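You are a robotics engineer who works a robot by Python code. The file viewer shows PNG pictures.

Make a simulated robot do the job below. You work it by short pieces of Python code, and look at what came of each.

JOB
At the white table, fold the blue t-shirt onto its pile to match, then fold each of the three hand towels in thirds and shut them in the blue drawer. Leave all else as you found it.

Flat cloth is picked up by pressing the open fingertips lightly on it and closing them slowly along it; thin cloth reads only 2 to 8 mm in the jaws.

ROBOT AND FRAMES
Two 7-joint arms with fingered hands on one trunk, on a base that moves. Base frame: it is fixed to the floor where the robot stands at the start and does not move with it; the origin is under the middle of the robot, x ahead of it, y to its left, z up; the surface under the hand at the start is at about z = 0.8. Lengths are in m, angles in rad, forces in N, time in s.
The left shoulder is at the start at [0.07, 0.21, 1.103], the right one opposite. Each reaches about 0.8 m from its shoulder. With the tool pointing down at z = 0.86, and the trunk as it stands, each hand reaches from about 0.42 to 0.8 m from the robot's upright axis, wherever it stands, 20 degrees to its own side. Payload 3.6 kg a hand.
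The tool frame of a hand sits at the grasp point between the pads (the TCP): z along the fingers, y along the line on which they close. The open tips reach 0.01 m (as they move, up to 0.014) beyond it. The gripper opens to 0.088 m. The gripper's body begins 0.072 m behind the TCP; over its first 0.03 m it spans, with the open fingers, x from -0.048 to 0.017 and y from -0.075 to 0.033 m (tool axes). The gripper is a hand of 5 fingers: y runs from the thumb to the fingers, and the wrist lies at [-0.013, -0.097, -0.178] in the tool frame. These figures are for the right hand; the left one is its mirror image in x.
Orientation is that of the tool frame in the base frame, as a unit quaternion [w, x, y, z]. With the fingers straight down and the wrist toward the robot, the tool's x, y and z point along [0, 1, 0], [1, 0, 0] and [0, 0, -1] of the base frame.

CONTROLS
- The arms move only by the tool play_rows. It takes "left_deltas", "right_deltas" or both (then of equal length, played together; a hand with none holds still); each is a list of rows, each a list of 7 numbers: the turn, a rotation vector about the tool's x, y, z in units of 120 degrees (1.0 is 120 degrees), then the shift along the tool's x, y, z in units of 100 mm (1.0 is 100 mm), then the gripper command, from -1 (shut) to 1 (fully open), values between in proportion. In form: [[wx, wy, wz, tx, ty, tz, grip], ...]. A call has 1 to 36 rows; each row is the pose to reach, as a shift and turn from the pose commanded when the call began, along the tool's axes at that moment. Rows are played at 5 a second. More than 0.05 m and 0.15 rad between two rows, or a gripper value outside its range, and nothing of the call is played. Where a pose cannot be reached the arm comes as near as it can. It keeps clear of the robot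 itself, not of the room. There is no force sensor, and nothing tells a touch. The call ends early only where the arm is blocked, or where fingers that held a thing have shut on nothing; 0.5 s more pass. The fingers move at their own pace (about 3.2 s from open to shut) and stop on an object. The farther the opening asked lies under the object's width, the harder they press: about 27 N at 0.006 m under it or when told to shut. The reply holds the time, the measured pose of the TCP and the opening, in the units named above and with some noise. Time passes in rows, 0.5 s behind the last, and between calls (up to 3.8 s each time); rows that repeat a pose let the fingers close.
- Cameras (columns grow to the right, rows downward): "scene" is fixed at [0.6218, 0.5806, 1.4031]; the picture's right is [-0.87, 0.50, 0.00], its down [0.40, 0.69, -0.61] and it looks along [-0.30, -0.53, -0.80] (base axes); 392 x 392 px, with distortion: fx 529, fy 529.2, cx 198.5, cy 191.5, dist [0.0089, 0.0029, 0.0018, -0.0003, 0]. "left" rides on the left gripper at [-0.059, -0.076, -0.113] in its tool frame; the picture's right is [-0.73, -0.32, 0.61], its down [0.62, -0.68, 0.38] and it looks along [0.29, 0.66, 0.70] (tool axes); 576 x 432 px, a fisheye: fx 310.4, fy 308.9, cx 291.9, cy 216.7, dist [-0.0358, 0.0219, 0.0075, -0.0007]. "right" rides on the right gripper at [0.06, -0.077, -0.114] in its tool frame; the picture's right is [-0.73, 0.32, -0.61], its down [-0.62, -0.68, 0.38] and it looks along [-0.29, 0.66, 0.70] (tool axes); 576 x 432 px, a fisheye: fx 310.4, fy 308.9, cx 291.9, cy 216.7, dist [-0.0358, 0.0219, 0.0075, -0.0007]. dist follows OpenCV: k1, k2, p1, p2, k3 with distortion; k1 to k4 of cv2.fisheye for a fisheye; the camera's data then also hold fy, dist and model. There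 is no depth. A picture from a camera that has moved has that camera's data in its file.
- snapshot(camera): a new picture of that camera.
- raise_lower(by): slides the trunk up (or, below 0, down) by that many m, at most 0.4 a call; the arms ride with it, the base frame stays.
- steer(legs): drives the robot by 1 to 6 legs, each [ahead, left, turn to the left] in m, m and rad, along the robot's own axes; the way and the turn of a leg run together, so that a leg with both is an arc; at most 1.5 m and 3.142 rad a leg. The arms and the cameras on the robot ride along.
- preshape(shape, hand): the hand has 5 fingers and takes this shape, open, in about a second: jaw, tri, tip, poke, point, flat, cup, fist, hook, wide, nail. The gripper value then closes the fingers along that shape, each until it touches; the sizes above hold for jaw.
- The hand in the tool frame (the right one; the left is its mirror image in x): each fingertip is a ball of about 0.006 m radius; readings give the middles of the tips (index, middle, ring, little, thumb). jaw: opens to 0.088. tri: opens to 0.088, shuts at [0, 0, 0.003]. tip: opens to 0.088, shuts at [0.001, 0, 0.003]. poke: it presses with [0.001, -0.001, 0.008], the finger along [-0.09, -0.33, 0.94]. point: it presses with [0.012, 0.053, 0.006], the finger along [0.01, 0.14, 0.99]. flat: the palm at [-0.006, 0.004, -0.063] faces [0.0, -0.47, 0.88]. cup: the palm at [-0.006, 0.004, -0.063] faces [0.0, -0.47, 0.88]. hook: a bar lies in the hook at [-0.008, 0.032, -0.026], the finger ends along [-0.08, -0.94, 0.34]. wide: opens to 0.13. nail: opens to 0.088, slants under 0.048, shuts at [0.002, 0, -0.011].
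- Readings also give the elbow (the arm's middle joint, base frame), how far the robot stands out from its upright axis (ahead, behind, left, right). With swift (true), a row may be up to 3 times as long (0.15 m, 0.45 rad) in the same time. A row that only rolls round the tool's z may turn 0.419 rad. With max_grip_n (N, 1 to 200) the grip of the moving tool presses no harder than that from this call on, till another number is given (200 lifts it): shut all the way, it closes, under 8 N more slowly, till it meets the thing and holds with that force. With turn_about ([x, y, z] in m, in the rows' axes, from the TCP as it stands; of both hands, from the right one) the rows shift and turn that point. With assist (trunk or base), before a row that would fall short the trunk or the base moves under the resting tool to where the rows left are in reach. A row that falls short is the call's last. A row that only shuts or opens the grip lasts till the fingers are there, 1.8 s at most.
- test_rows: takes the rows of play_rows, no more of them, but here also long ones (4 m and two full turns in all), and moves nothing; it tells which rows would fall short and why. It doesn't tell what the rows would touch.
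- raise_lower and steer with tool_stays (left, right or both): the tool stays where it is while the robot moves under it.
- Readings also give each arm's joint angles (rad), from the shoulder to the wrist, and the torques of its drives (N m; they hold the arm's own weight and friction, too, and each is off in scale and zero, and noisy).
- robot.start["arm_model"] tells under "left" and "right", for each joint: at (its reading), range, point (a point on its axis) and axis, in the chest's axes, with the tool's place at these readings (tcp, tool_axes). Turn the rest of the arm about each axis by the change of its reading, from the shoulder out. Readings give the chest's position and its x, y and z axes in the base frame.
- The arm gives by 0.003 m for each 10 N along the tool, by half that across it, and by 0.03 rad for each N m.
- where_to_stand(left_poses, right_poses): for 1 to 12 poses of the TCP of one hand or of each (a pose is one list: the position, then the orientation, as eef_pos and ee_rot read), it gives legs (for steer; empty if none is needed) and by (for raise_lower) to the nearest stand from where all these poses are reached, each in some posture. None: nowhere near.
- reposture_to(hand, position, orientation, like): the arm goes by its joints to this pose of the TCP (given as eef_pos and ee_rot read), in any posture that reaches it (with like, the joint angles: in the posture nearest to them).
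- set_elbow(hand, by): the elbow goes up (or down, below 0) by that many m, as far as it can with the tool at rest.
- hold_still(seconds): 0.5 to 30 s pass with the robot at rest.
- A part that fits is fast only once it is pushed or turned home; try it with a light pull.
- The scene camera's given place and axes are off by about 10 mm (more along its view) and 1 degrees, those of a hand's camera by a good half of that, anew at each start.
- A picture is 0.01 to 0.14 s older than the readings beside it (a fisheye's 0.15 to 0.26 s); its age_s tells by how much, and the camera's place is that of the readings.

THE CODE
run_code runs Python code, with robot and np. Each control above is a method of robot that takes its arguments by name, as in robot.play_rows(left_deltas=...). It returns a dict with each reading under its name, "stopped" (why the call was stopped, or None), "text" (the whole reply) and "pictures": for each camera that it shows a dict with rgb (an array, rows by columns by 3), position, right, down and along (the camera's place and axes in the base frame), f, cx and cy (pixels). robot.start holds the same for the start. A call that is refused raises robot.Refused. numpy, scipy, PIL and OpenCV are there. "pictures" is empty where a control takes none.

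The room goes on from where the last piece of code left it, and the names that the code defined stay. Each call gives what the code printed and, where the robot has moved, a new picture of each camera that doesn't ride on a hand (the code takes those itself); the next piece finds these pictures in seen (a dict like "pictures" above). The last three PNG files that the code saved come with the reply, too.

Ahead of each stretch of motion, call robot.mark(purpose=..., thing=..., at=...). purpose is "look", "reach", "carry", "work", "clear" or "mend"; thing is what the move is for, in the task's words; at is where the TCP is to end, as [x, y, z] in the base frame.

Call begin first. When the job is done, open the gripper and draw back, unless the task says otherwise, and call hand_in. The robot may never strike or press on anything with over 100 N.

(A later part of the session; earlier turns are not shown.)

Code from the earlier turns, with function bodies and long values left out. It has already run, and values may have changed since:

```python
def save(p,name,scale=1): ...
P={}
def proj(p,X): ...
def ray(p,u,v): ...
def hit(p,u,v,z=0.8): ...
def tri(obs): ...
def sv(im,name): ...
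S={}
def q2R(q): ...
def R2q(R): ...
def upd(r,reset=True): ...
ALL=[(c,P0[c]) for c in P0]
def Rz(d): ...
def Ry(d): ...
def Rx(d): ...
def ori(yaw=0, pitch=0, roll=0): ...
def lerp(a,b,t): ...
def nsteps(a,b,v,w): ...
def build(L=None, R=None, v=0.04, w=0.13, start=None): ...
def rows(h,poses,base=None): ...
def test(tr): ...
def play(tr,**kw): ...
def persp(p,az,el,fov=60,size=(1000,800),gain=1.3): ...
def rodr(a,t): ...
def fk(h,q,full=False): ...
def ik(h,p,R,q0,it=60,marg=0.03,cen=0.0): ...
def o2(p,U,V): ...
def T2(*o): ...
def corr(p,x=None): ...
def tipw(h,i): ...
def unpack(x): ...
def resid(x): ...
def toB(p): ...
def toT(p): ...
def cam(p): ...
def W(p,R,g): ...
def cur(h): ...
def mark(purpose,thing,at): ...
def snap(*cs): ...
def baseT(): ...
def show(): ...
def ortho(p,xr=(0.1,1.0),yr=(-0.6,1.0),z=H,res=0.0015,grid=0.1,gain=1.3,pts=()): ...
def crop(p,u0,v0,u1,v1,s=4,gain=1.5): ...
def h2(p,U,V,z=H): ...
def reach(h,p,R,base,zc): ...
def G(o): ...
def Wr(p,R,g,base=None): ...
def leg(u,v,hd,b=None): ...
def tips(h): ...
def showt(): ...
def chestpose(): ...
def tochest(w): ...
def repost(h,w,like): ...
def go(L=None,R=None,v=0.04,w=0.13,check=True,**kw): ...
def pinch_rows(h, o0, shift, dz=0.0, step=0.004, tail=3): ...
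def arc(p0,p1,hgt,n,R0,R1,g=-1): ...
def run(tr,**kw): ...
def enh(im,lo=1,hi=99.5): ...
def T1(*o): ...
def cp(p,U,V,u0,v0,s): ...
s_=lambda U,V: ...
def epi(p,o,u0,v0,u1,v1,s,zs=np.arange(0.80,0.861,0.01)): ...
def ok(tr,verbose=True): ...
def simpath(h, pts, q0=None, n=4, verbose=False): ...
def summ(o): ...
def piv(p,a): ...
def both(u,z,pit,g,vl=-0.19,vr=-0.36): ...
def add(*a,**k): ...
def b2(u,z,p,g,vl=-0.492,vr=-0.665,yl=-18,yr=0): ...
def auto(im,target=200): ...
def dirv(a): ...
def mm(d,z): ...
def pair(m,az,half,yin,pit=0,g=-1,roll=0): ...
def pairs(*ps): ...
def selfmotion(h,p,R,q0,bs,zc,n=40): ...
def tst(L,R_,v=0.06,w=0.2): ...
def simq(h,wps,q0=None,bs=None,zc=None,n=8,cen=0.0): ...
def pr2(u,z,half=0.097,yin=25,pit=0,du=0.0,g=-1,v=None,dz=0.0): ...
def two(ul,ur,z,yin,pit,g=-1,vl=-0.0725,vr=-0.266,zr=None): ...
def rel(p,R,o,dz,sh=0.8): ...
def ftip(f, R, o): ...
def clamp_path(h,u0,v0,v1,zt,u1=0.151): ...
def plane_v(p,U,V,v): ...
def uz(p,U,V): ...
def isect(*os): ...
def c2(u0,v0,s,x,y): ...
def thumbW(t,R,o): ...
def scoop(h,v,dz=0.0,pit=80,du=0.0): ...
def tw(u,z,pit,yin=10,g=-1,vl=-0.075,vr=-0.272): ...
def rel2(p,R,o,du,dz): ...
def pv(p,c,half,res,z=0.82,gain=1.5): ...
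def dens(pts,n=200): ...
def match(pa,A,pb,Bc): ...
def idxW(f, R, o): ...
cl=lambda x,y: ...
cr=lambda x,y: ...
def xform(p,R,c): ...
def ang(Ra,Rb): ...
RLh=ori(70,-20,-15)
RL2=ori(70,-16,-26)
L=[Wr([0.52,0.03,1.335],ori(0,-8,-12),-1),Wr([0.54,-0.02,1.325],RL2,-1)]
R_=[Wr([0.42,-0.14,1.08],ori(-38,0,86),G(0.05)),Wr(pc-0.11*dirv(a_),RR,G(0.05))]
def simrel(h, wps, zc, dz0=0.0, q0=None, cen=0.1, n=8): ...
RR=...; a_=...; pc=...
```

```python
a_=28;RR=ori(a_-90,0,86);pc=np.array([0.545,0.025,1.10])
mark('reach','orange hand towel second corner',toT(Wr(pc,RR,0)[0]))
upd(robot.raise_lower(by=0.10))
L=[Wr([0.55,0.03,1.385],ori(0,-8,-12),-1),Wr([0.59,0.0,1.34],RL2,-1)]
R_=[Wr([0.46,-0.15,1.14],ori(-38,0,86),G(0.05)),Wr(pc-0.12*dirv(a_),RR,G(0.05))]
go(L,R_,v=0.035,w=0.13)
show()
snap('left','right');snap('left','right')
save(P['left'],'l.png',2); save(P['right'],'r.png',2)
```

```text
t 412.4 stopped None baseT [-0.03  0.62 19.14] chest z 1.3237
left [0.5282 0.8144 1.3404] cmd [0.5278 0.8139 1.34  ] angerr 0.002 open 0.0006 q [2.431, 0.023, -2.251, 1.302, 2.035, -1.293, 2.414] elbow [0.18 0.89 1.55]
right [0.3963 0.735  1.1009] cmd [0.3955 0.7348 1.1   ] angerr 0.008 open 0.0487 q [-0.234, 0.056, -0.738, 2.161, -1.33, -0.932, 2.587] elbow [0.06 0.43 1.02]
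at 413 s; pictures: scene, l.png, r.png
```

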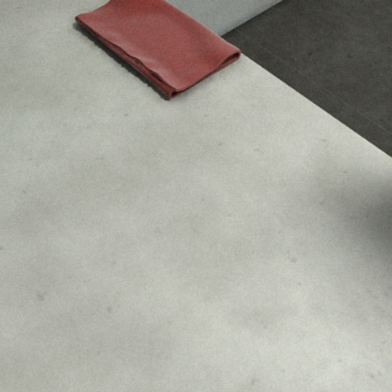

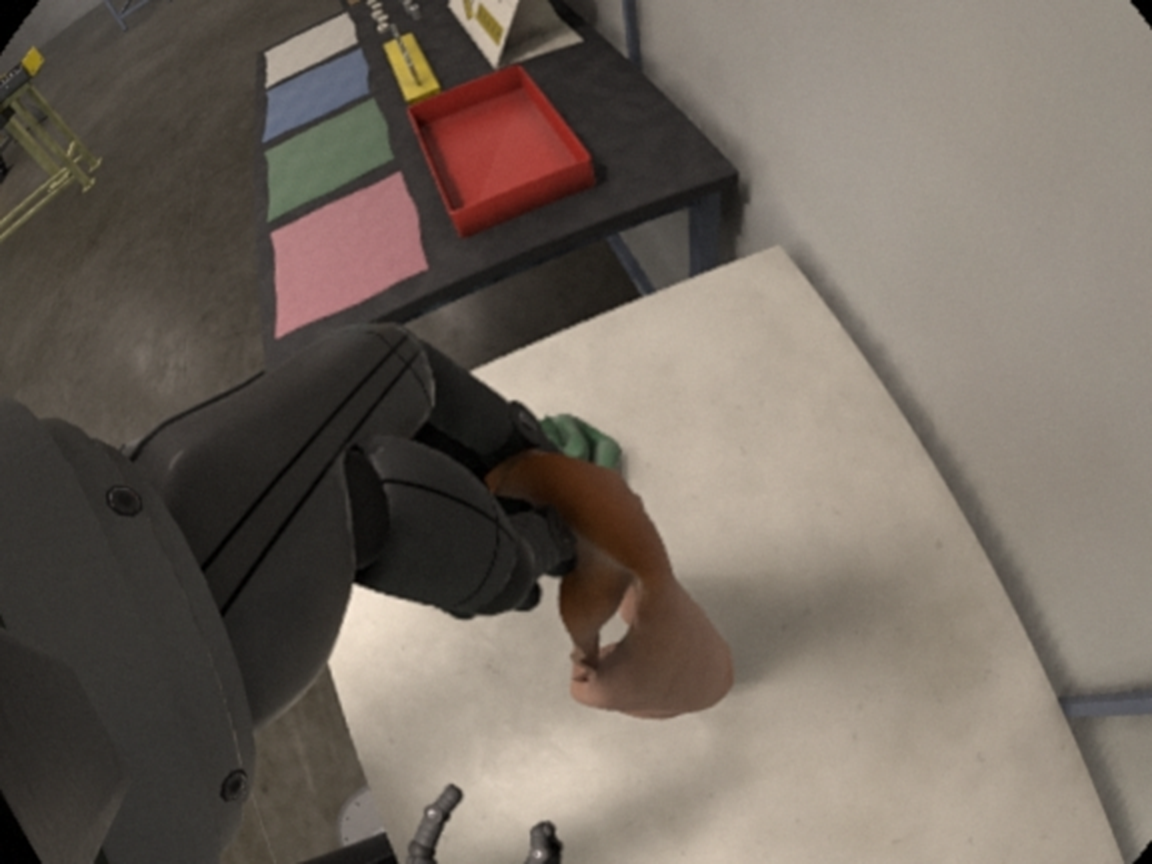

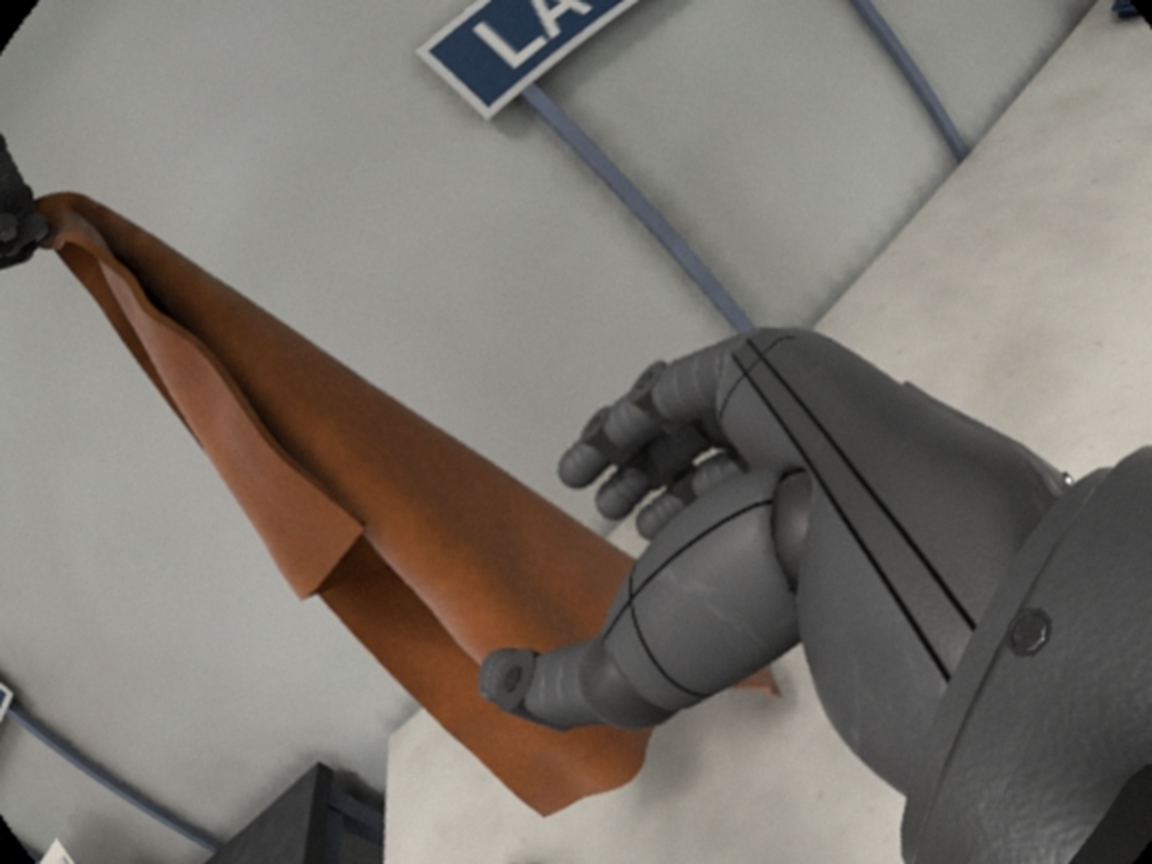

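```python
sv(crop(P['left'],265,270,345,370,10,2.0),'c.png')
for U,V in((364,527),(303,599),(285,450),(200,342),(440,610)):
    d=ray(P['right'],(U-.5)/2,(V-.5)/2);d/=np.linalg.norm(d);o=[]
    for t in (0.24,0.27,0.30,0.33):
        X=P['right']['position']+t*d;u,v,_=proj(P['left'],X);o.append((X.round(3).tolist(),int((u-265+.5)*10),int((v-270+.5)*10)))
    print((U,V),o)
```

```text
(364, 527) [([0.482, 0.796, 1.126], 218, 744), ([0.509, 0.807, 1.121], 395, 571), ([0.536, 0.819, 1.116], 566, 400), ([0.563, 0.83, 1.11], 729, 231)]
(303, 599) [([0.465, 0.828, 1.128], -17, 548), ([0.49, 0.844, 1.123], 131, 358), ([0.515, 0.86, 1.118], 275, 171), ([0.54, 0.876, 1.113], 413, -10)]
(285, 450) [([0.486, 0.795, 1.168], 196, 736), ([0.514, 0.806, 1.168], 396, 537), ([0.541, 0.818, 1.168], 593, 334), ([0.569, 0.829, 1.168], 785, 129)]
(200, 342) [([0.483, 0.785, 1.219], 112, 833), ([0.511, 0.796, 1.226], 342, 610), ([0.538, 0.806, 1.233], 582, 368), ([0.565, 0.816, 1.239], 826, 110)]
(440, 610) [([0.469, 0.798, 1.085], 170, 766), ([0.494, 0.81, 1.075], 323, 616), ([0.52, 0.822, 1.065], 468, 470), ([0.546, 0.834, 1.054], 605, 329)]
at 413 s; pictures: c.png
```

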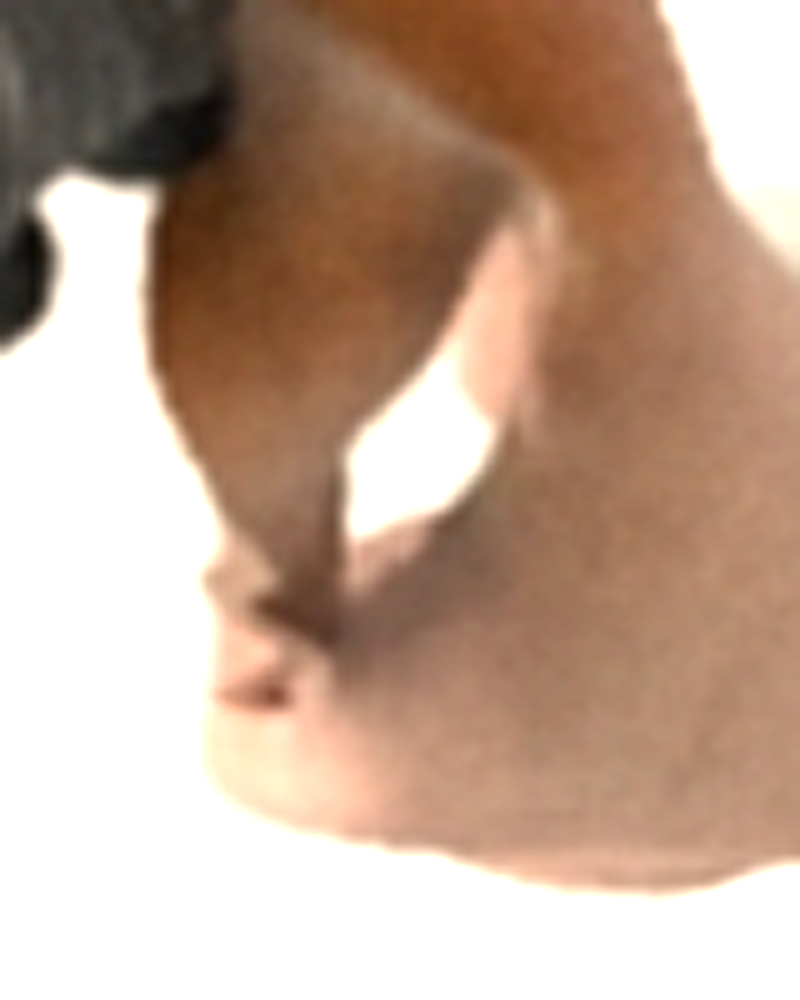

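```python
cl=lambda x,y:c2(265,270,10,x,y)
apex=np.array([0.545,0.815,1.34])
T2((P['left'],*cl(330,640)),(P['right'],364,527))
for xy in((215,600),(210,760),(400,845),(660,890),(330,660)):
    for zb in (0.9,0.85):
        X=h2(P['left'],*cl(*xy),zb);print(xy,zb,X.round(3),(apex+(X-apex)*(1.34-1.13)/(1.34-zb)).round(3))
for U,V in((547,815),(640,770),(778,697)):
    d=ray(P['right'],(U-.5)/2,(V-.5)/2);d/=np.linalg.norm(d);o=[]
    for t in (0.30,0.34,0.38,0.42):
        X=P['right']['position']+t*d;u,v,_=proj(P['left'],X);o.append((X.round(3).tolist(),int((u-265+.5)*10),int((v-270+.5)*10)))
    print((U,V),o)
print(tips('right').round(3))
```

```text
[0.4985 0.8026 1.1226] [0.0002 0.0002]
(215, 600) 0.9 [0.46  0.837 0.9  ] [0.504 0.826 1.13 ]
(215, 600) 0.85 [0.454 0.843 0.85 ] [0.506 0.827 1.13 ]
(210, 760) 0.9 [0.447 0.808 0.9  ] [0.498 0.812 1.13 ]
(210, 760) 0.85 [0.44  0.811 0.85 ] [0.5   0.813 1.13 ]
(400, 845) 0.9 [0.474 0.779 0.9  ] [0.511 0.798 1.13 ]
(400, 845) 0.85 [0.469 0.779 0.85 ] [0.512 0.8   1.13 ]
(660, 890) 0.9 [0.515 0.751 0.9  ] [0.53  0.784 1.13 ]
(660, 890) 0.85 [0.513 0.749 0.85 ] [0.531 0.787 1.13 ]
(330, 660) 0.9 [0.476 0.818 0.9  ] [0.512 0.816 1.13 ]
(330, 660) 0.85 [0.471 0.821 0.85 ] [0.513 0.818 1.13 ]
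(547, 815) [([0.451, 0.848, 0.982], 62, 534), ([0.476, 0.868, 0.958], 178, 391), ([0.501, 0.887, 0.933], 284, 260), ([0.525, 0.907, 0.909], 381, 139)]
(640, 770) [([0.458, 0.805, 0.962], 218, 751), ([0.484, 0.819, 0.934], 344, 629), ([0.509, 0.833, 0.907], 458, 516), ([0.535, 0.846, 0.88], 561, 413)]
(778, 697) [([0.457, 0.737, 0.939], 383, 1096), ([0.482, 0.741, 0.908], 519, 1006), ([0.508, 0.746, 0.878], 641, 921), ([0.534, 0.75, 0.848], 751, 843)]
[[0.42  0.717 1.105]
 [0.421 0.716 1.091]
 [0.418 0.713 1.078]
 [0.412 0.704 1.066]
 [0.375 0.757 1.101]]
at 413 s; pictures: none, as the robot has not moved
```

```python
RR=ori(55-90,0,86)
go(None,[idxW([0.485,0.745,1.135],RR,0.042),idxW([0.513,0.778,1.143],RR,0.04)],v=[0.025,0.012])
snap('left','right');snap('left','right')
print(tips('right').round(3))
sv(crop(P['left'],235,270,375,410,6,2.0),'c.png');sv(crop(P['right'],130,130,380,380,4,2.0),'c2.png')
```

```text
[[0.514 0.778 1.144]
 [0.513 0.777 1.13 ]
 [0.512 0.773 1.116]
 [0.507 0.764 1.104]
 [0.471 0.808 1.138]]
at 419 s; pictures: scene, c.png, c2.png
```

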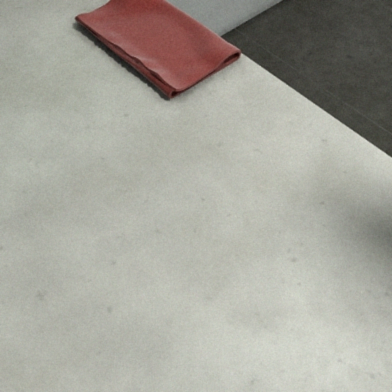

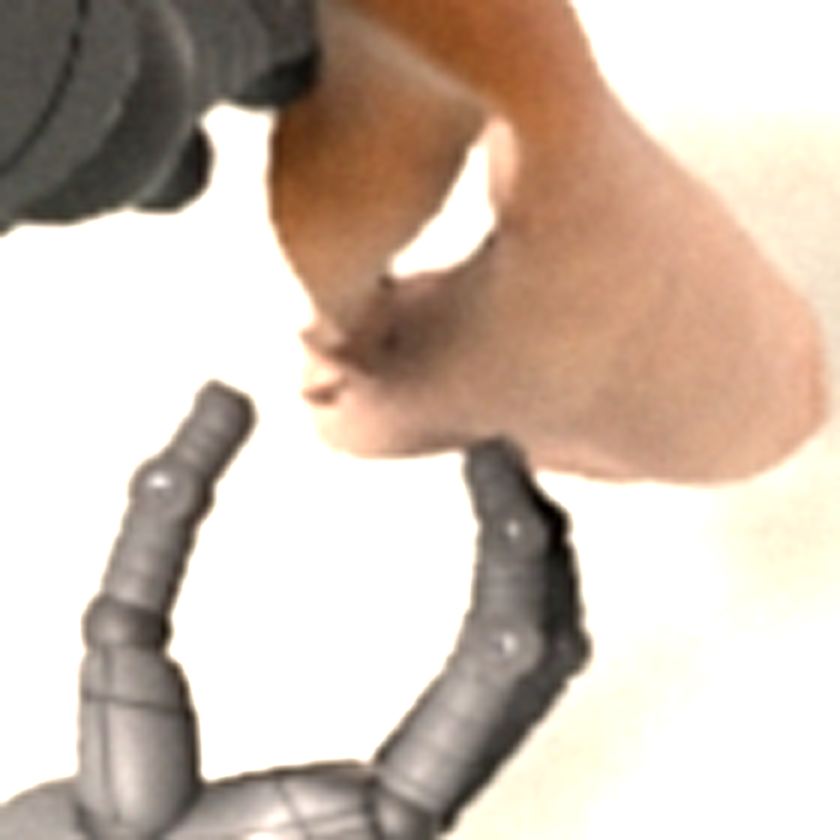

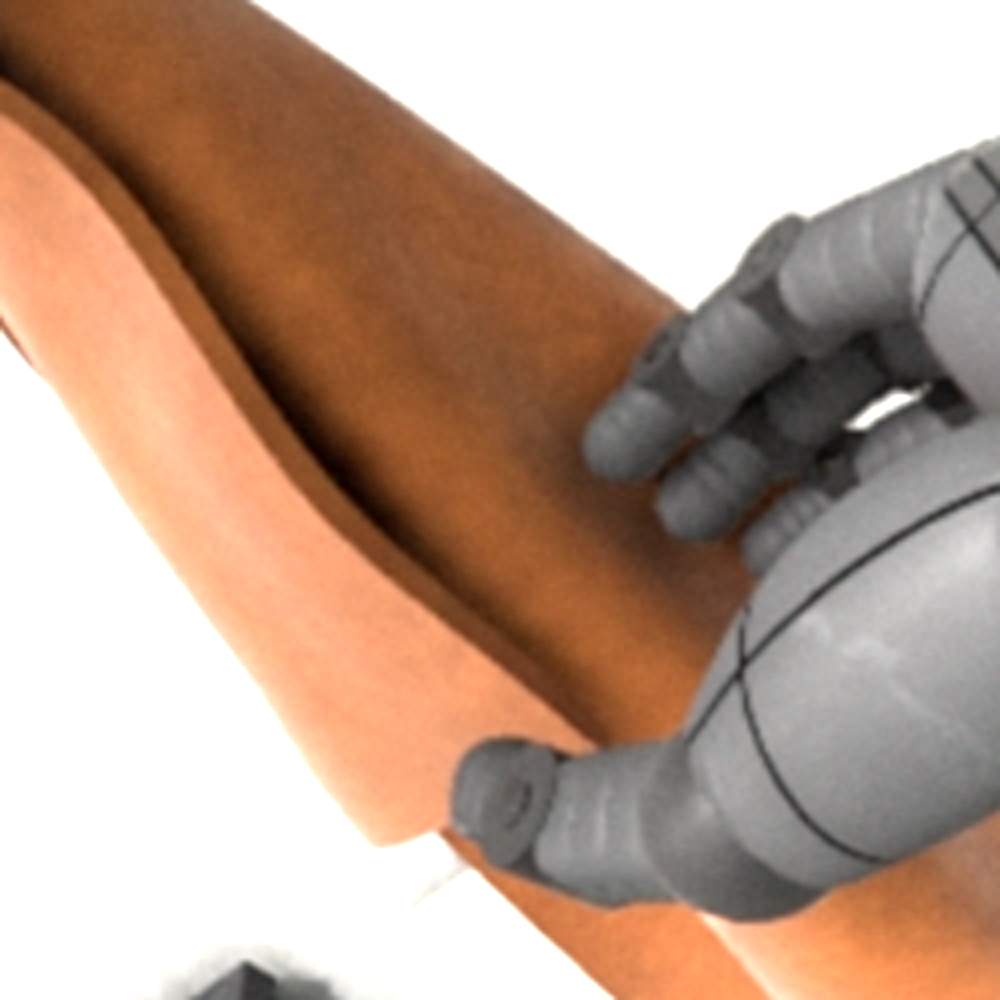

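```python
go(None,[idxW([0.521,0.795,1.143],RR,0.04),idxW([0.518,0.812,1.143],RR,0.04),idxW([0.512,0.826,1.143],RR,0.04)],v=0.008,check=False)
snap('left','right');snap('left','right')
sv(crop(P['left'],235,240,375,380,6,2.0),'c.png');sv(crop(P['right'],130,130,380,380,4,2.0),'c2.png')
```

```text
at 425 s; pictures: scene, c.png, c2.png
```

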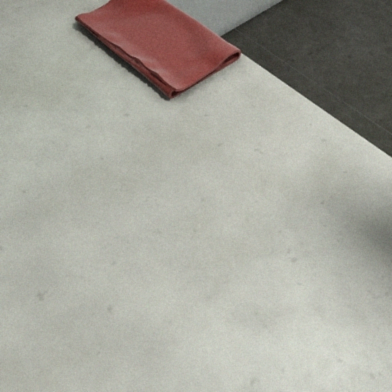

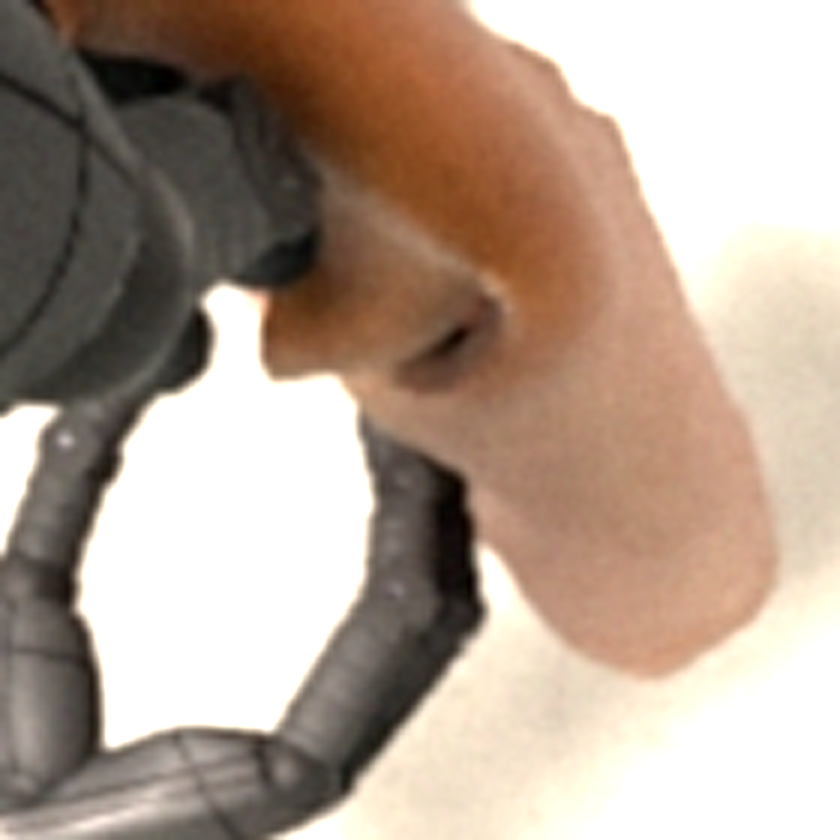

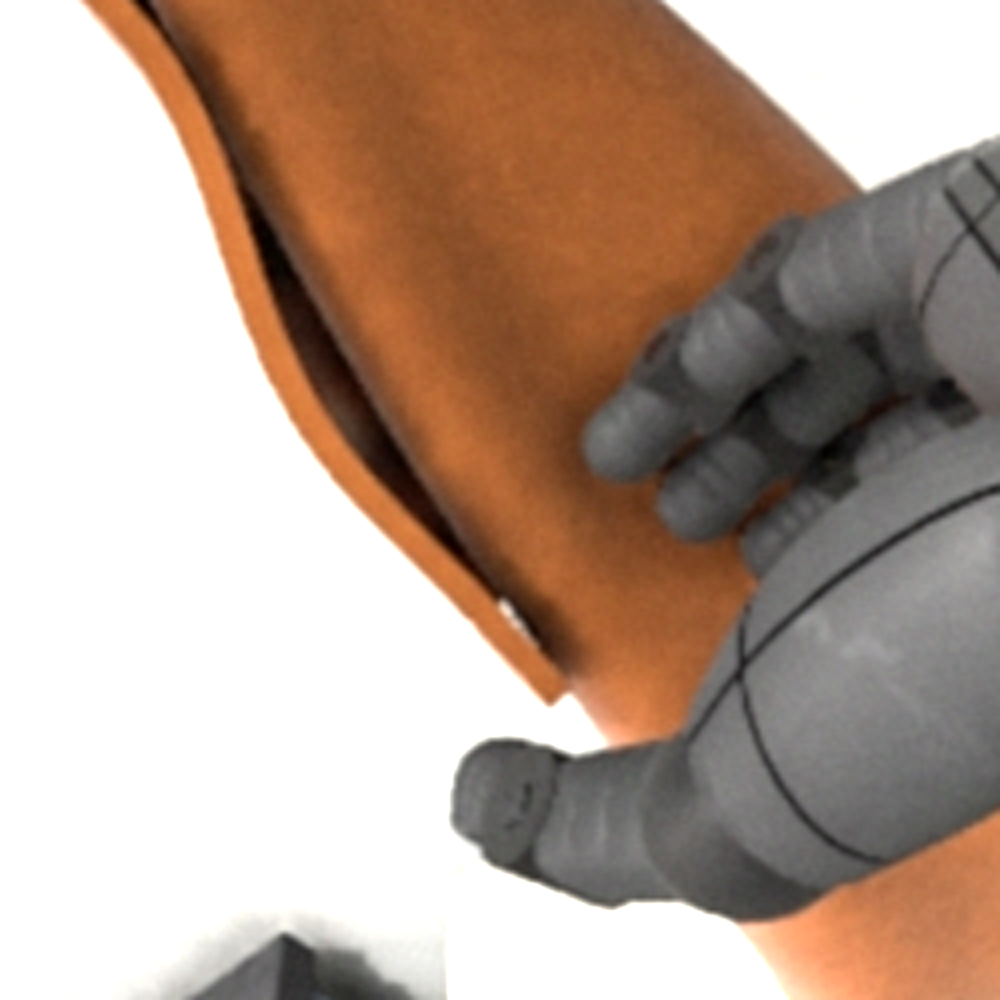

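```python
RR=ori(42-90,0,86)
mark('mend','orange hand towel long edge',[0.485,0.815,1.02])
go(None,[idxW([0.485,0.765,1.13],ori(-38,0,86),0.046),W([0.425,0.755,1.03],RR,G(0.056))],v=[0.025,0.03])
upd(robot.hold_still(seconds=0.5))
snap('left','right')
sv(crop(P['left'],235,270,375,410,6,2.0),'c.png');save(P['right'],'r.png',2)
```

```text
at 428 s; pictures: scene, c.png, r.png
```

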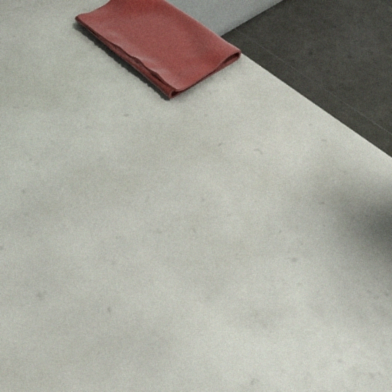

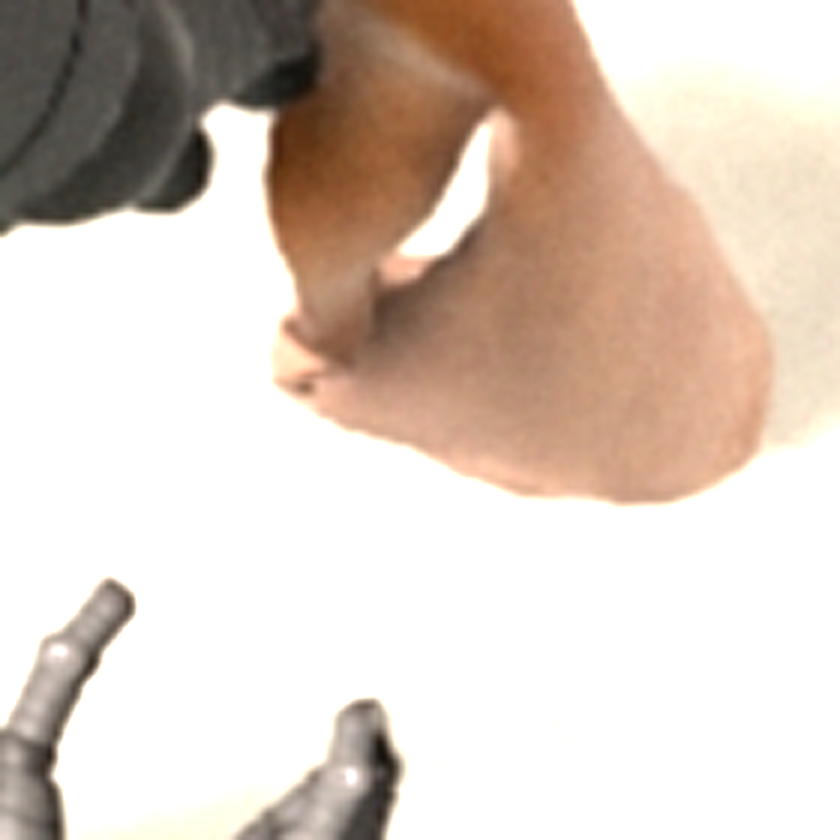

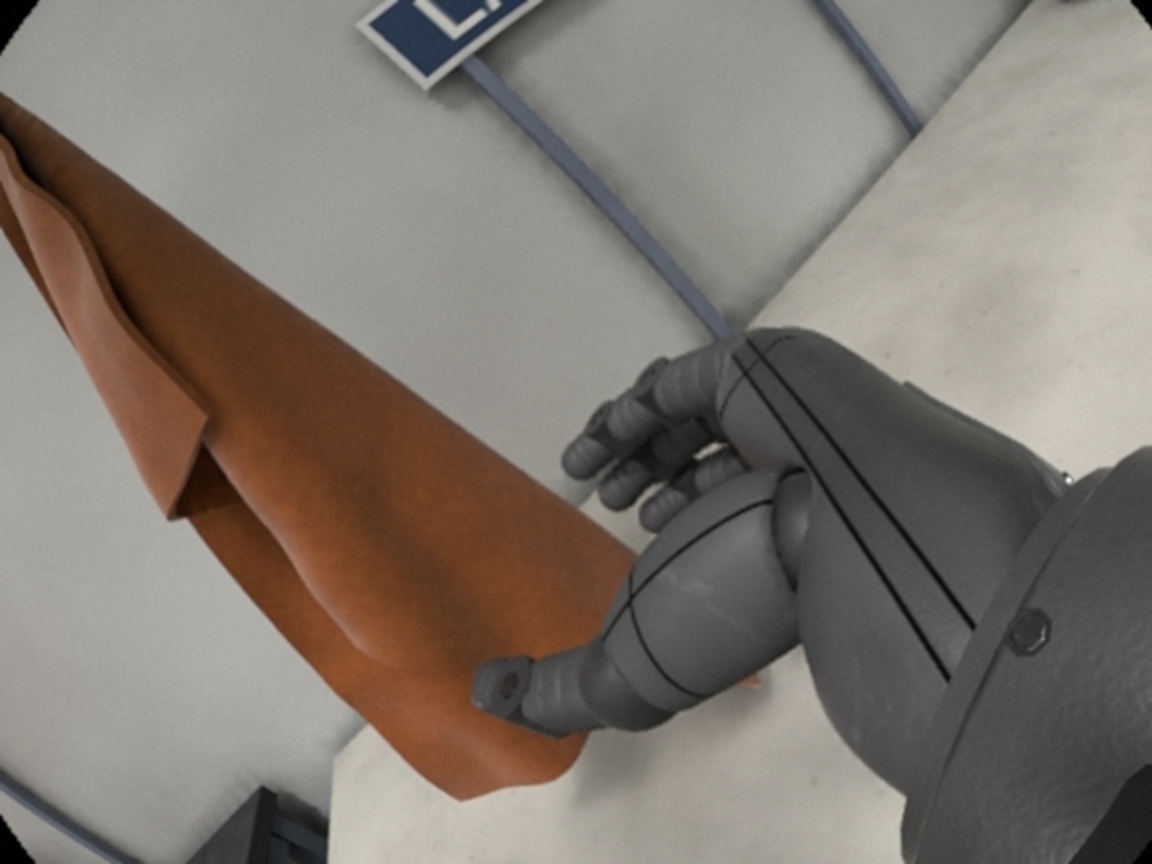

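```python
print([(i,x[0],cam(x[1])['position'].round(2).tolist()) for i,x in list(enumerate(ALL))[-14:]])
snap('left','right')
pr0=[cam(x[1]) for x in ALL if x[0]=='right' and abs(cam(x[1])['position'][2]-1.167)<0.01][-1]
print(pr0['position'],P['right']['position'])
for a0,a1 in(((364,527),(207,415)),((303,599),(168,518)),((547,815),(462,800)),((778,697),(760,683))):
    X=T2((pr0,*a0),(P['right'],*a1));u,v,_=proj(P['left'],X);print('   left crop',int((u-235+.5)*6),int((v-270+.5)*6))
sv(crop(P['right'],60,180,330,420,4,2.0),'c2.png');sv(crop(P['left'],235,270,375,410,6,2.0),'c.png')
```

```text
[(201, 'left', [0.53, 0.77, 1.49]), (202, 'right', [0.26, 0.7, 1.17]), (203, 'left', [0.53, 0.77, 1.49]), (204, 'right', [0.26, 0.7, 1.17]), (205, 'left', [0.53, 0.77, 1.49]), (206, 'right', [0.36, 0.74, 1.21]), (207, 'left', [0.53, 0.77, 1.5]), (208, 'right', [0.36, 0.74, 1.21]), (209, 'left', [0.53, 0.77, 1.49]), (210, 'right', [0.36, 0.79, 1.21]), (211, 'left', [0.53, 0.77, 1.49]), (212, 'right', [0.36, 0.79, 1.21]), (213, 'left', [0.53, 0.77, 1.49]), (214, 'right', [0.29, 0.74, 1.1])]
[0.26426036 0.70259419 1.1664688 ] [0.29141273 0.73523151 1.09648415]
[0.4908 0.8036 1.1244] [0.0038 0.0038]
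   left crop 338 393
[0.5182 0.8622 1.1176] [0.0002 0.0002]
   left crop 355 88
[0.4614 0.8566 0.9719] [0. 0.]
   left crop 247 283
[0.6242 0.7648 0.7375] [0.0026 0.0026]
   left crop 818 369
at 432 s; pictures: c2.png, c.png
```

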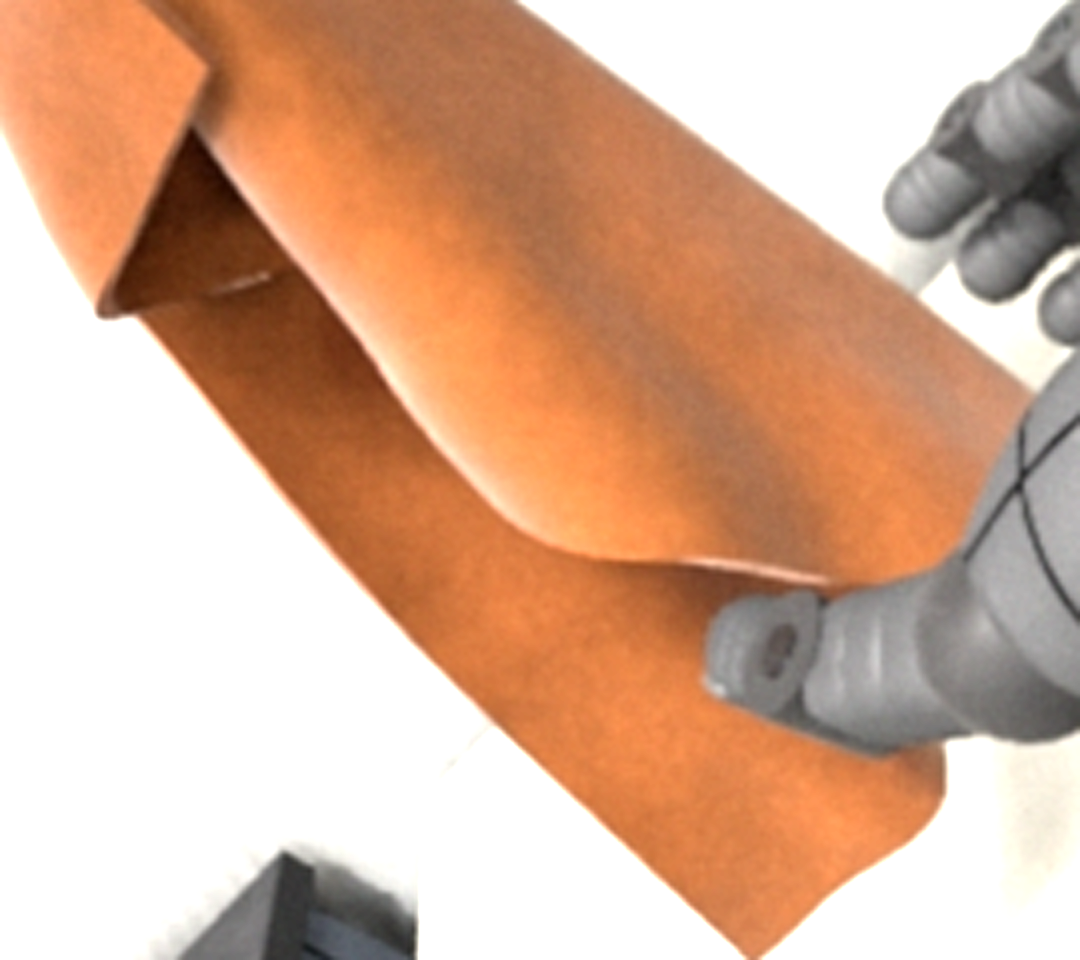

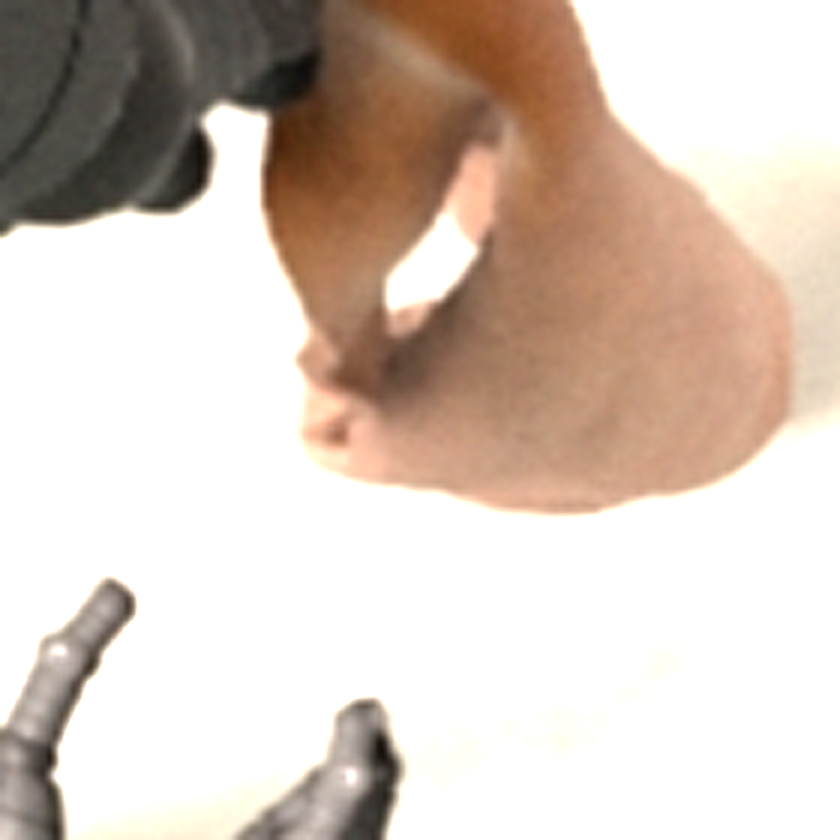

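```python
mark('carry','orange hand towel',[0.49,0.2,1.34])
upd(robot.steer(legs=[leg(-0.11,0.20,0)]));show()
zc=1.323
print(simrel('left',[([0.60,-0.05,1.32],RL2),([0.50,0.01,1.17],RLh),([0.39,0.08,1.05],RLh),([0.45,0.165,0.93],ori(60,-15,-15)),([0.51,0.24,0.855],ori(55,-15,-15))],zc))
print(simrel('right',[([0.44,-0.2,1.03],ori(-15,0,55)),([0.42,-0.2,1.0],ori(15,5,10)),([0.40,-0.14,0.97],ori(25,5,0)),([0.42,0.04,0.81],ori(20,0,0))],zc))
```

```text
t 435.1 stopped None baseT [-0.111  0.195  0.175] chest z 1.3242
left [0.4817 0.2027 1.3402] cmd [0.4817 0.2027 1.3402] angerr 0.000 open 0.0003 q [2.433, 0.023, -2.253, 1.304, 2.035, -1.293, 2.417] elbow [0.17 0.39 1.54]
right [0.3661 0.1791 1.03  ] cmd [0.3661 0.1791 1.03  ] angerr 0.000 open 0.0548 q [-0.066, 0.073, -0.81, 1.815, -1.431, -1.079, 2.908] elbow [-0.04 -0.02  1.02]
['0.000 [ 2.3 -0.1 -2.1  1.1  1.9 -1.4  2.4]', '0.000 [ 2.2  0.2 -2.2  1.8  1.8 -1.2  2.8]', '0.034 [ 1.7  0.6 -2.   2.2  1.2 -1.4  3. ]', '0.025 [ 1.3  0.8 -1.9  2.   0.7 -1.4  2.7]', '0.000 [ 0.9  0.8 -1.5  1.6  0.6 -1.1  2.2]']
['0.000 [-0.   1.2 -0.5  2.2  0.3 -0.3  1.9]', '0.000 [ 0.5  1.2 -1.   2.3  0.6 -0.8  1. ]', '0.000 [ 0.5  1.  -1.1  2.3  0.3 -1.   0.9]', '0.000 [ 0.4  0.2 -1.3  1.5 -0.  -1.   1. ]']
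at 435 s; pictures: scene
```

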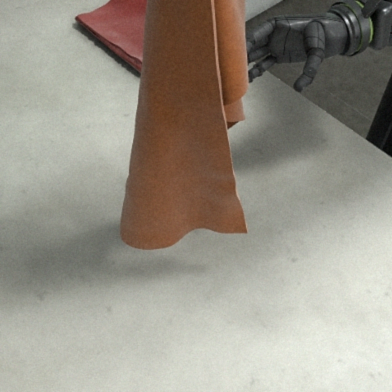

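```python
L=[Wr([0.605,-0.04,1.315],RL2,-1),Wr([0.52,0.01,1.19],ori(60,-16,-18),-1),Wr([0.395,0.085,1.06],ori(42,-15,-10),-1)]
R_=[Wr([0.42,-0.17,1.03],ori(-20,0,60),G(0.05)),Wr([0.40,-0.21,1.0],ori(15,10,20),G(0.046)),Wr([0.38,-0.18,0.97],ori(30,15,10),G(0.046))]
mark('work','orange hand towel (spread it)',toT(L[-1][0]))
go(L,R_,v=0.035,w=0.14)
show()
snap('left','right','scene')
save(P['left'],'l.png',2); save(P['right'],'r.png',2);save(P['scene'],'s.png',2)
```

```text
t 440.8 stopped None baseT [-0.111  0.195  0.175] chest z 1.3239
left [0.2828 0.2805 1.0593] cmd [0.2833 0.2812 1.06  ] angerr 0.004 open 0.0003 q [2.025, 0.407, -2.306, 2.313, 1.162, -1.159, 2.765] elbow [0.23 0.51 1.43]
right [0.2692 0.0162 0.9708] cmd [0.2691 0.0162 0.97  ] angerr 0.006 open 0.0461 q [0.475, 1.337, -1.243, 2.271, 0.098, -0.386, 1.162] elbow [ 0.02 -0.31  1.24]
at 441 s; pictures: scene, l.png, r.png, s.png
```

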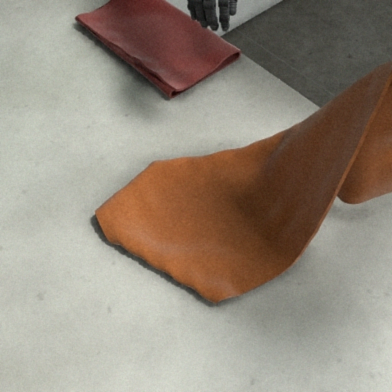

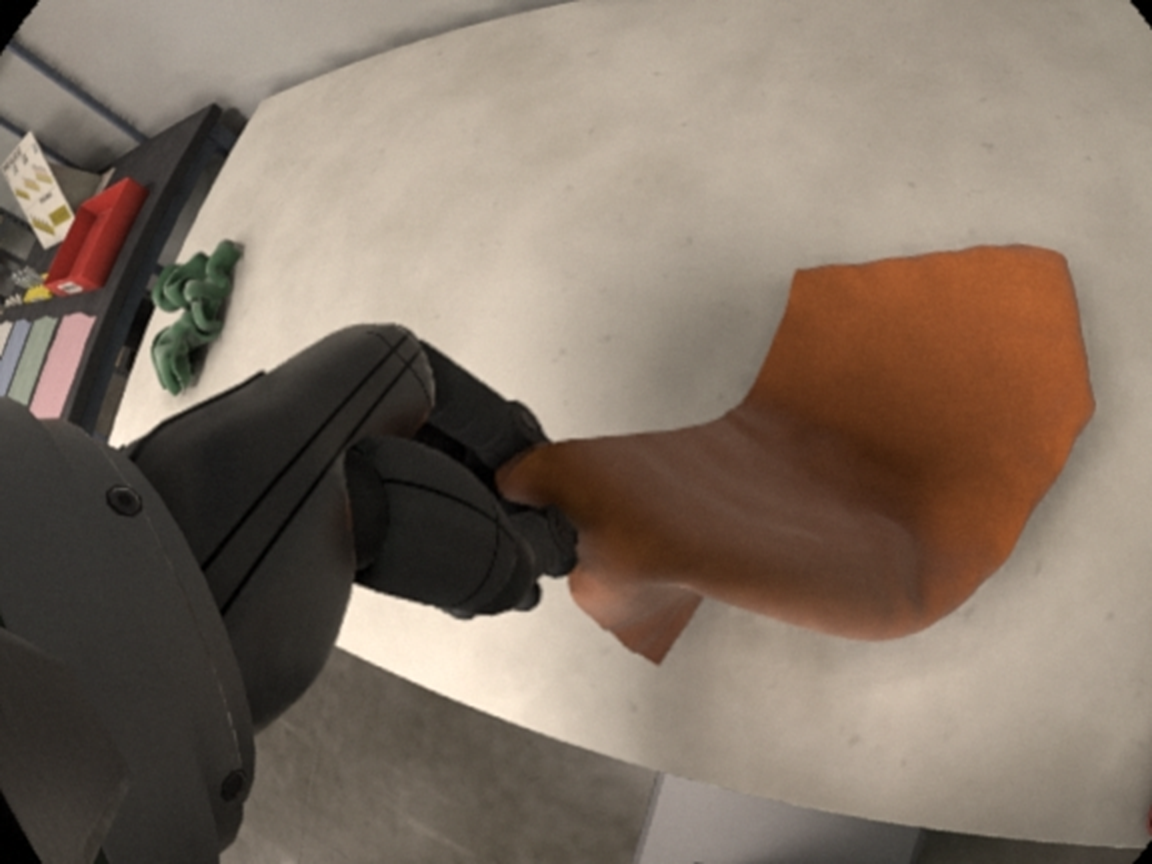

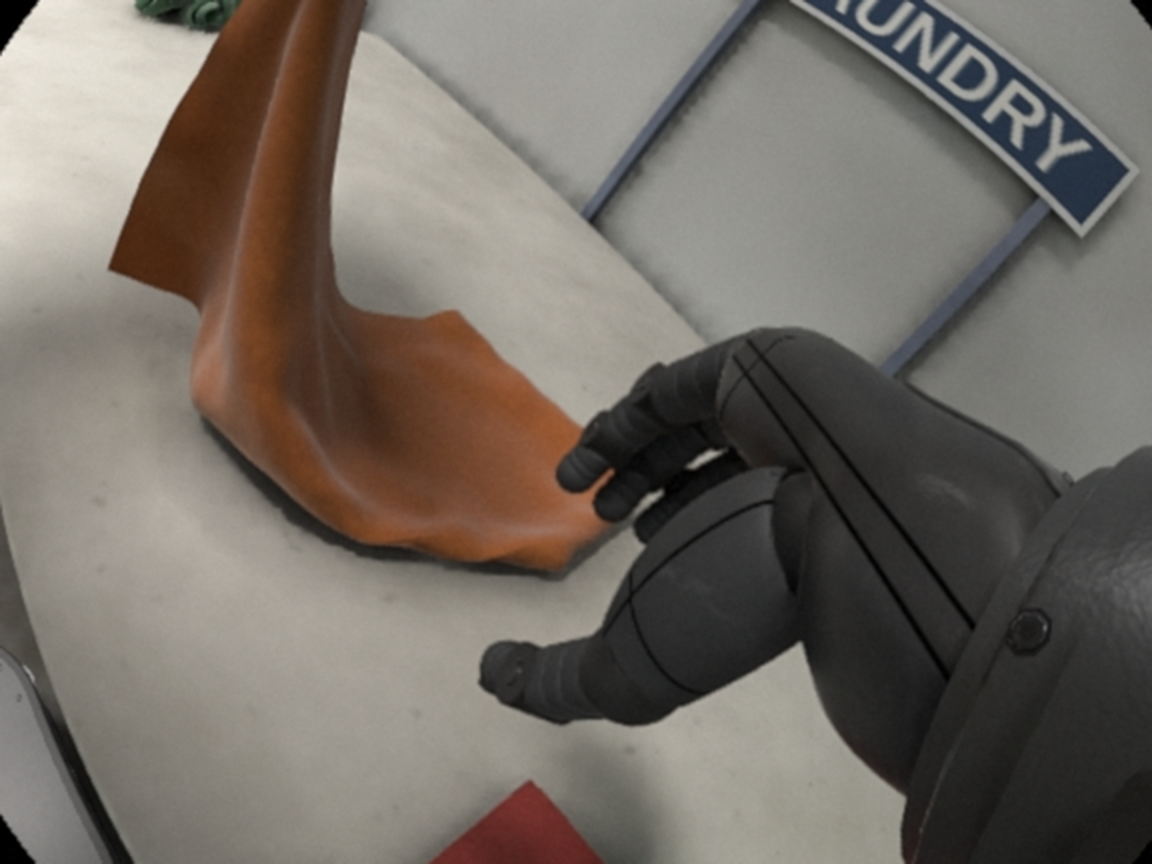

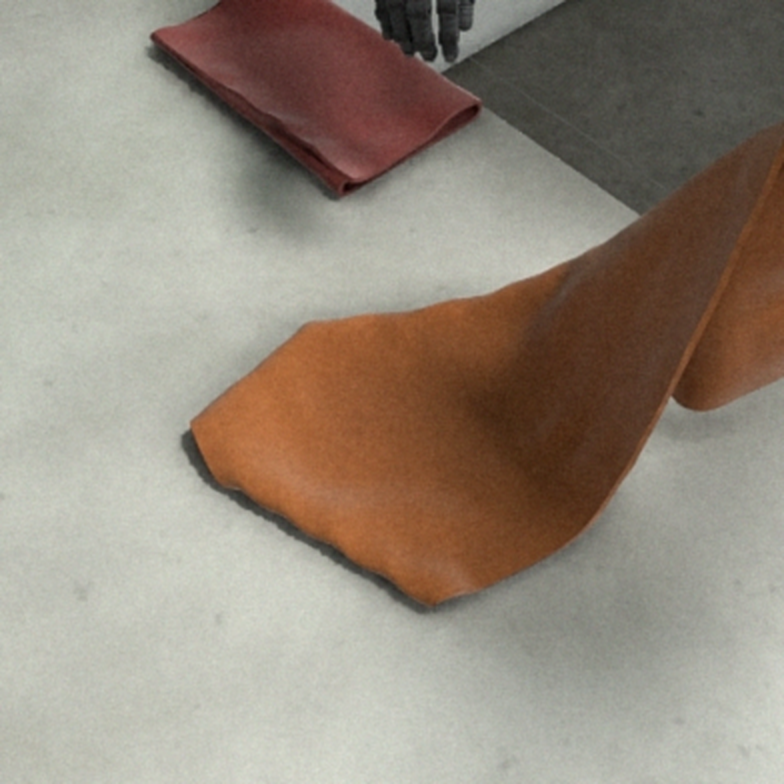

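```python
D=T2((P['left'],659,663),(P['right'],109,268))
print('short edge');match(P['right'],[(125,225),(150,165),(185,100)],P['left'],[(659,663),(630,645),(605,628),(580,605),(570,585)])
print('bottom');match(P['right'],[(140,283),(170,293),(195,304)],P['left'],[(659,663),(680,632),(700,598),(720,565)])
T2((P['right'],195,385),(P['left'],890,638))
```

```text
[0.2333 0.3077 0.8422] [0.0016 0.0016]
short edge
[0.259 0.379 0.825] 0.0
[0.261 0.351 0.887] 0.0
[0.265 0.33  0.94 ] 0.0
bottom
[0.255 0.302 0.833] 0.0001
[0.275 0.296 0.828] 0.0001
[0.293 0.292 0.821] 0.0
[0.2638 0.1834 0.861 ] [0.0098 0.0098]
at 441 s; pictures: none, as the robot has not moved
```

```python
mark('reach','orange hand towel second corner',[0.25,0.22,0.88])
upd(robot.steer(legs=[[-0.18,0,0]],tool_stays='left'))
upd(robot.raise_lower(by=-0.11,tool_stays='left'));show()
zc=S['chest position'][2]
for a_ in(0,12,25):
    RR=ori(a_-90,0,84);pc=np.array([0.545,0.02,0.885])
    print(a_,simrel('right',[(pc-0.1*dirv(a_),RR),(pc,RR)],zc))
```

```text
t 447.8 stopped None baseT [-0.286  0.192  0.404] chest z 1.2166
left [0.2866 0.2789 1.0595] cmd [0.2866 0.2789 1.0595] angerr 0.000 open 0.0 q [2.075, 0.384, -2.161, 1.621, 1.602, -1.157, 1.988] elbow [0.05 0.5  1.34]
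right [0.0916 0.0145 0.8616] cmd [0.0916 0.0145 0.8616] angerr 0.000 open 0.0461 q [0.463, 1.333, -1.236, 2.269, 0.089, -0.384, 1.164] elbow [-0.16 -0.31  1.13]
0 ['0.024 [-0.1 -0.3 -0.8  1.5 -1.7 -1.4  3. ]', '0.031 [ 0.2 -0.3 -0.7  1.2 -1.5 -1.4  3. ]']
12 ['0.010 [-0.  -0.  -0.9  1.6 -1.5 -1.4  3. ]', '0.050 [ 0.2 -0.2 -0.8  1.3 -1.4 -1.2  3. ]']
25 ['0.000 [-0.2  0.  -0.7  1.8 -1.6 -0.9  3. ]', '0.003 [ 0.  -0.2 -0.6  1.4 -1.6 -0.8  3. ]']
at 448 s; pictures: scene
```

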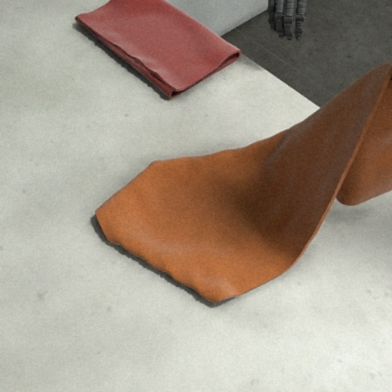

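```python
def lvl(a,dn=0,tw_=0,h='right'):
    s=1 if h=='right' else -1
    return ori(a-90*s,0,s*(90-dn))@Rz(tw_*s)
print(lvl(0,0,20)[:,1].round(2))
for a_,dn,t_ in((25,10,-15),(25,15,-20),(30,12,-10),(15,12,-20),(25,10,15)):
    RR=lvl(a_,dn,t_);pc=np.array([0.54,-0.03,0.885])
    print(a_,dn,t_,RR[:,1].round(2),simrel('right',[(pc-0.11*RR[:,2],RR),(pc,RR)],zc))
```

```text
[ 0.   -0.94 -0.34]
25 10 -15 [ 0.45 -0.86  0.25] ['0.000 [-0.3  0.1 -0.5  1.9 -1.7 -0.7  2.8]', '0.000 [ 0.1  0.  -0.7  1.5 -1.5 -0.9  2.9]']
25 15 -20 [ 0.48 -0.81  0.33] ['0.000 [-0.3  0.1 -0.5  2.  -1.6 -0.7  2.6]', '0.000 [ 0.   0.  -0.7  1.6 -1.5 -0.8  2.7]']
30 12 -10 [ 0.52 -0.83  0.17] ['0.000 [-0.5 -0.1 -0.3  2.  -1.5 -0.3  2.6]', '0.000 [-0.  -0.  -0.5  1.6 -1.4 -0.7  2.7]']
15 12 -20 [ 0.31 -0.89  0.33] ['0.000 [-0.3  0.1 -0.7  1.9 -1.7 -1.   2.7]', '0.000 [ 0.1 -0.  -0.7  1.4 -1.6 -1.   2.8]']
25 10 15 [ 0.37 -0.89 -0.25] ['0.000 [-0.4 -0.2 -0.4  2.1 -1.1 -0.6  2.5]', '0.000 [-0.  -0.2 -0.5  1.7 -1.2 -0.8  2.7]']
at 448 s; pictures: none, as the robot has not moved
```

```python
RR=lvl(25,12,-18);pc=np.array([0.245,0.16,0.888])
L=[W([0.275,0.21,1.075],ori(45,-15,-10),-1),W([0.28,0.145,1.085],ori(48,-15,-10),-1)]
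R_=[W([0.095,0.06,0.895],ori(-15,25,45),G(0.046)),W(pc-0.115*RR[:,2],RR,G(0.046))]
go(L,R_,v=0.03,w=0.14)
show()
snap('left','right');snap('left','right')
save(P['left'],'l.png',2); save(P['right'],'r.png',2)
```

```text
t 450.8 stopped None baseT [-0.286  0.192  0.404] chest z 1.215
left [0.2787 0.1452 1.0844] cmd [0.28  0.145 1.085] angerr 0.004 open 0.0003 q [2.063, -0.007, -2.075, 1.314, 1.775, -1.299, 2.124] elbow [0.06 0.38 1.35]
right [0.1421 0.1119 0.9112] cmd [0.1431 0.1125 0.9119] angerr 0.003 open 0.0461 q [-0.269, 0.297, -0.716, 2.019, -1.52, -0.942, 2.716] elbow [-0.27 -0.09  0.92]
at 451 s; pictures: scene, l.png, r.png
```

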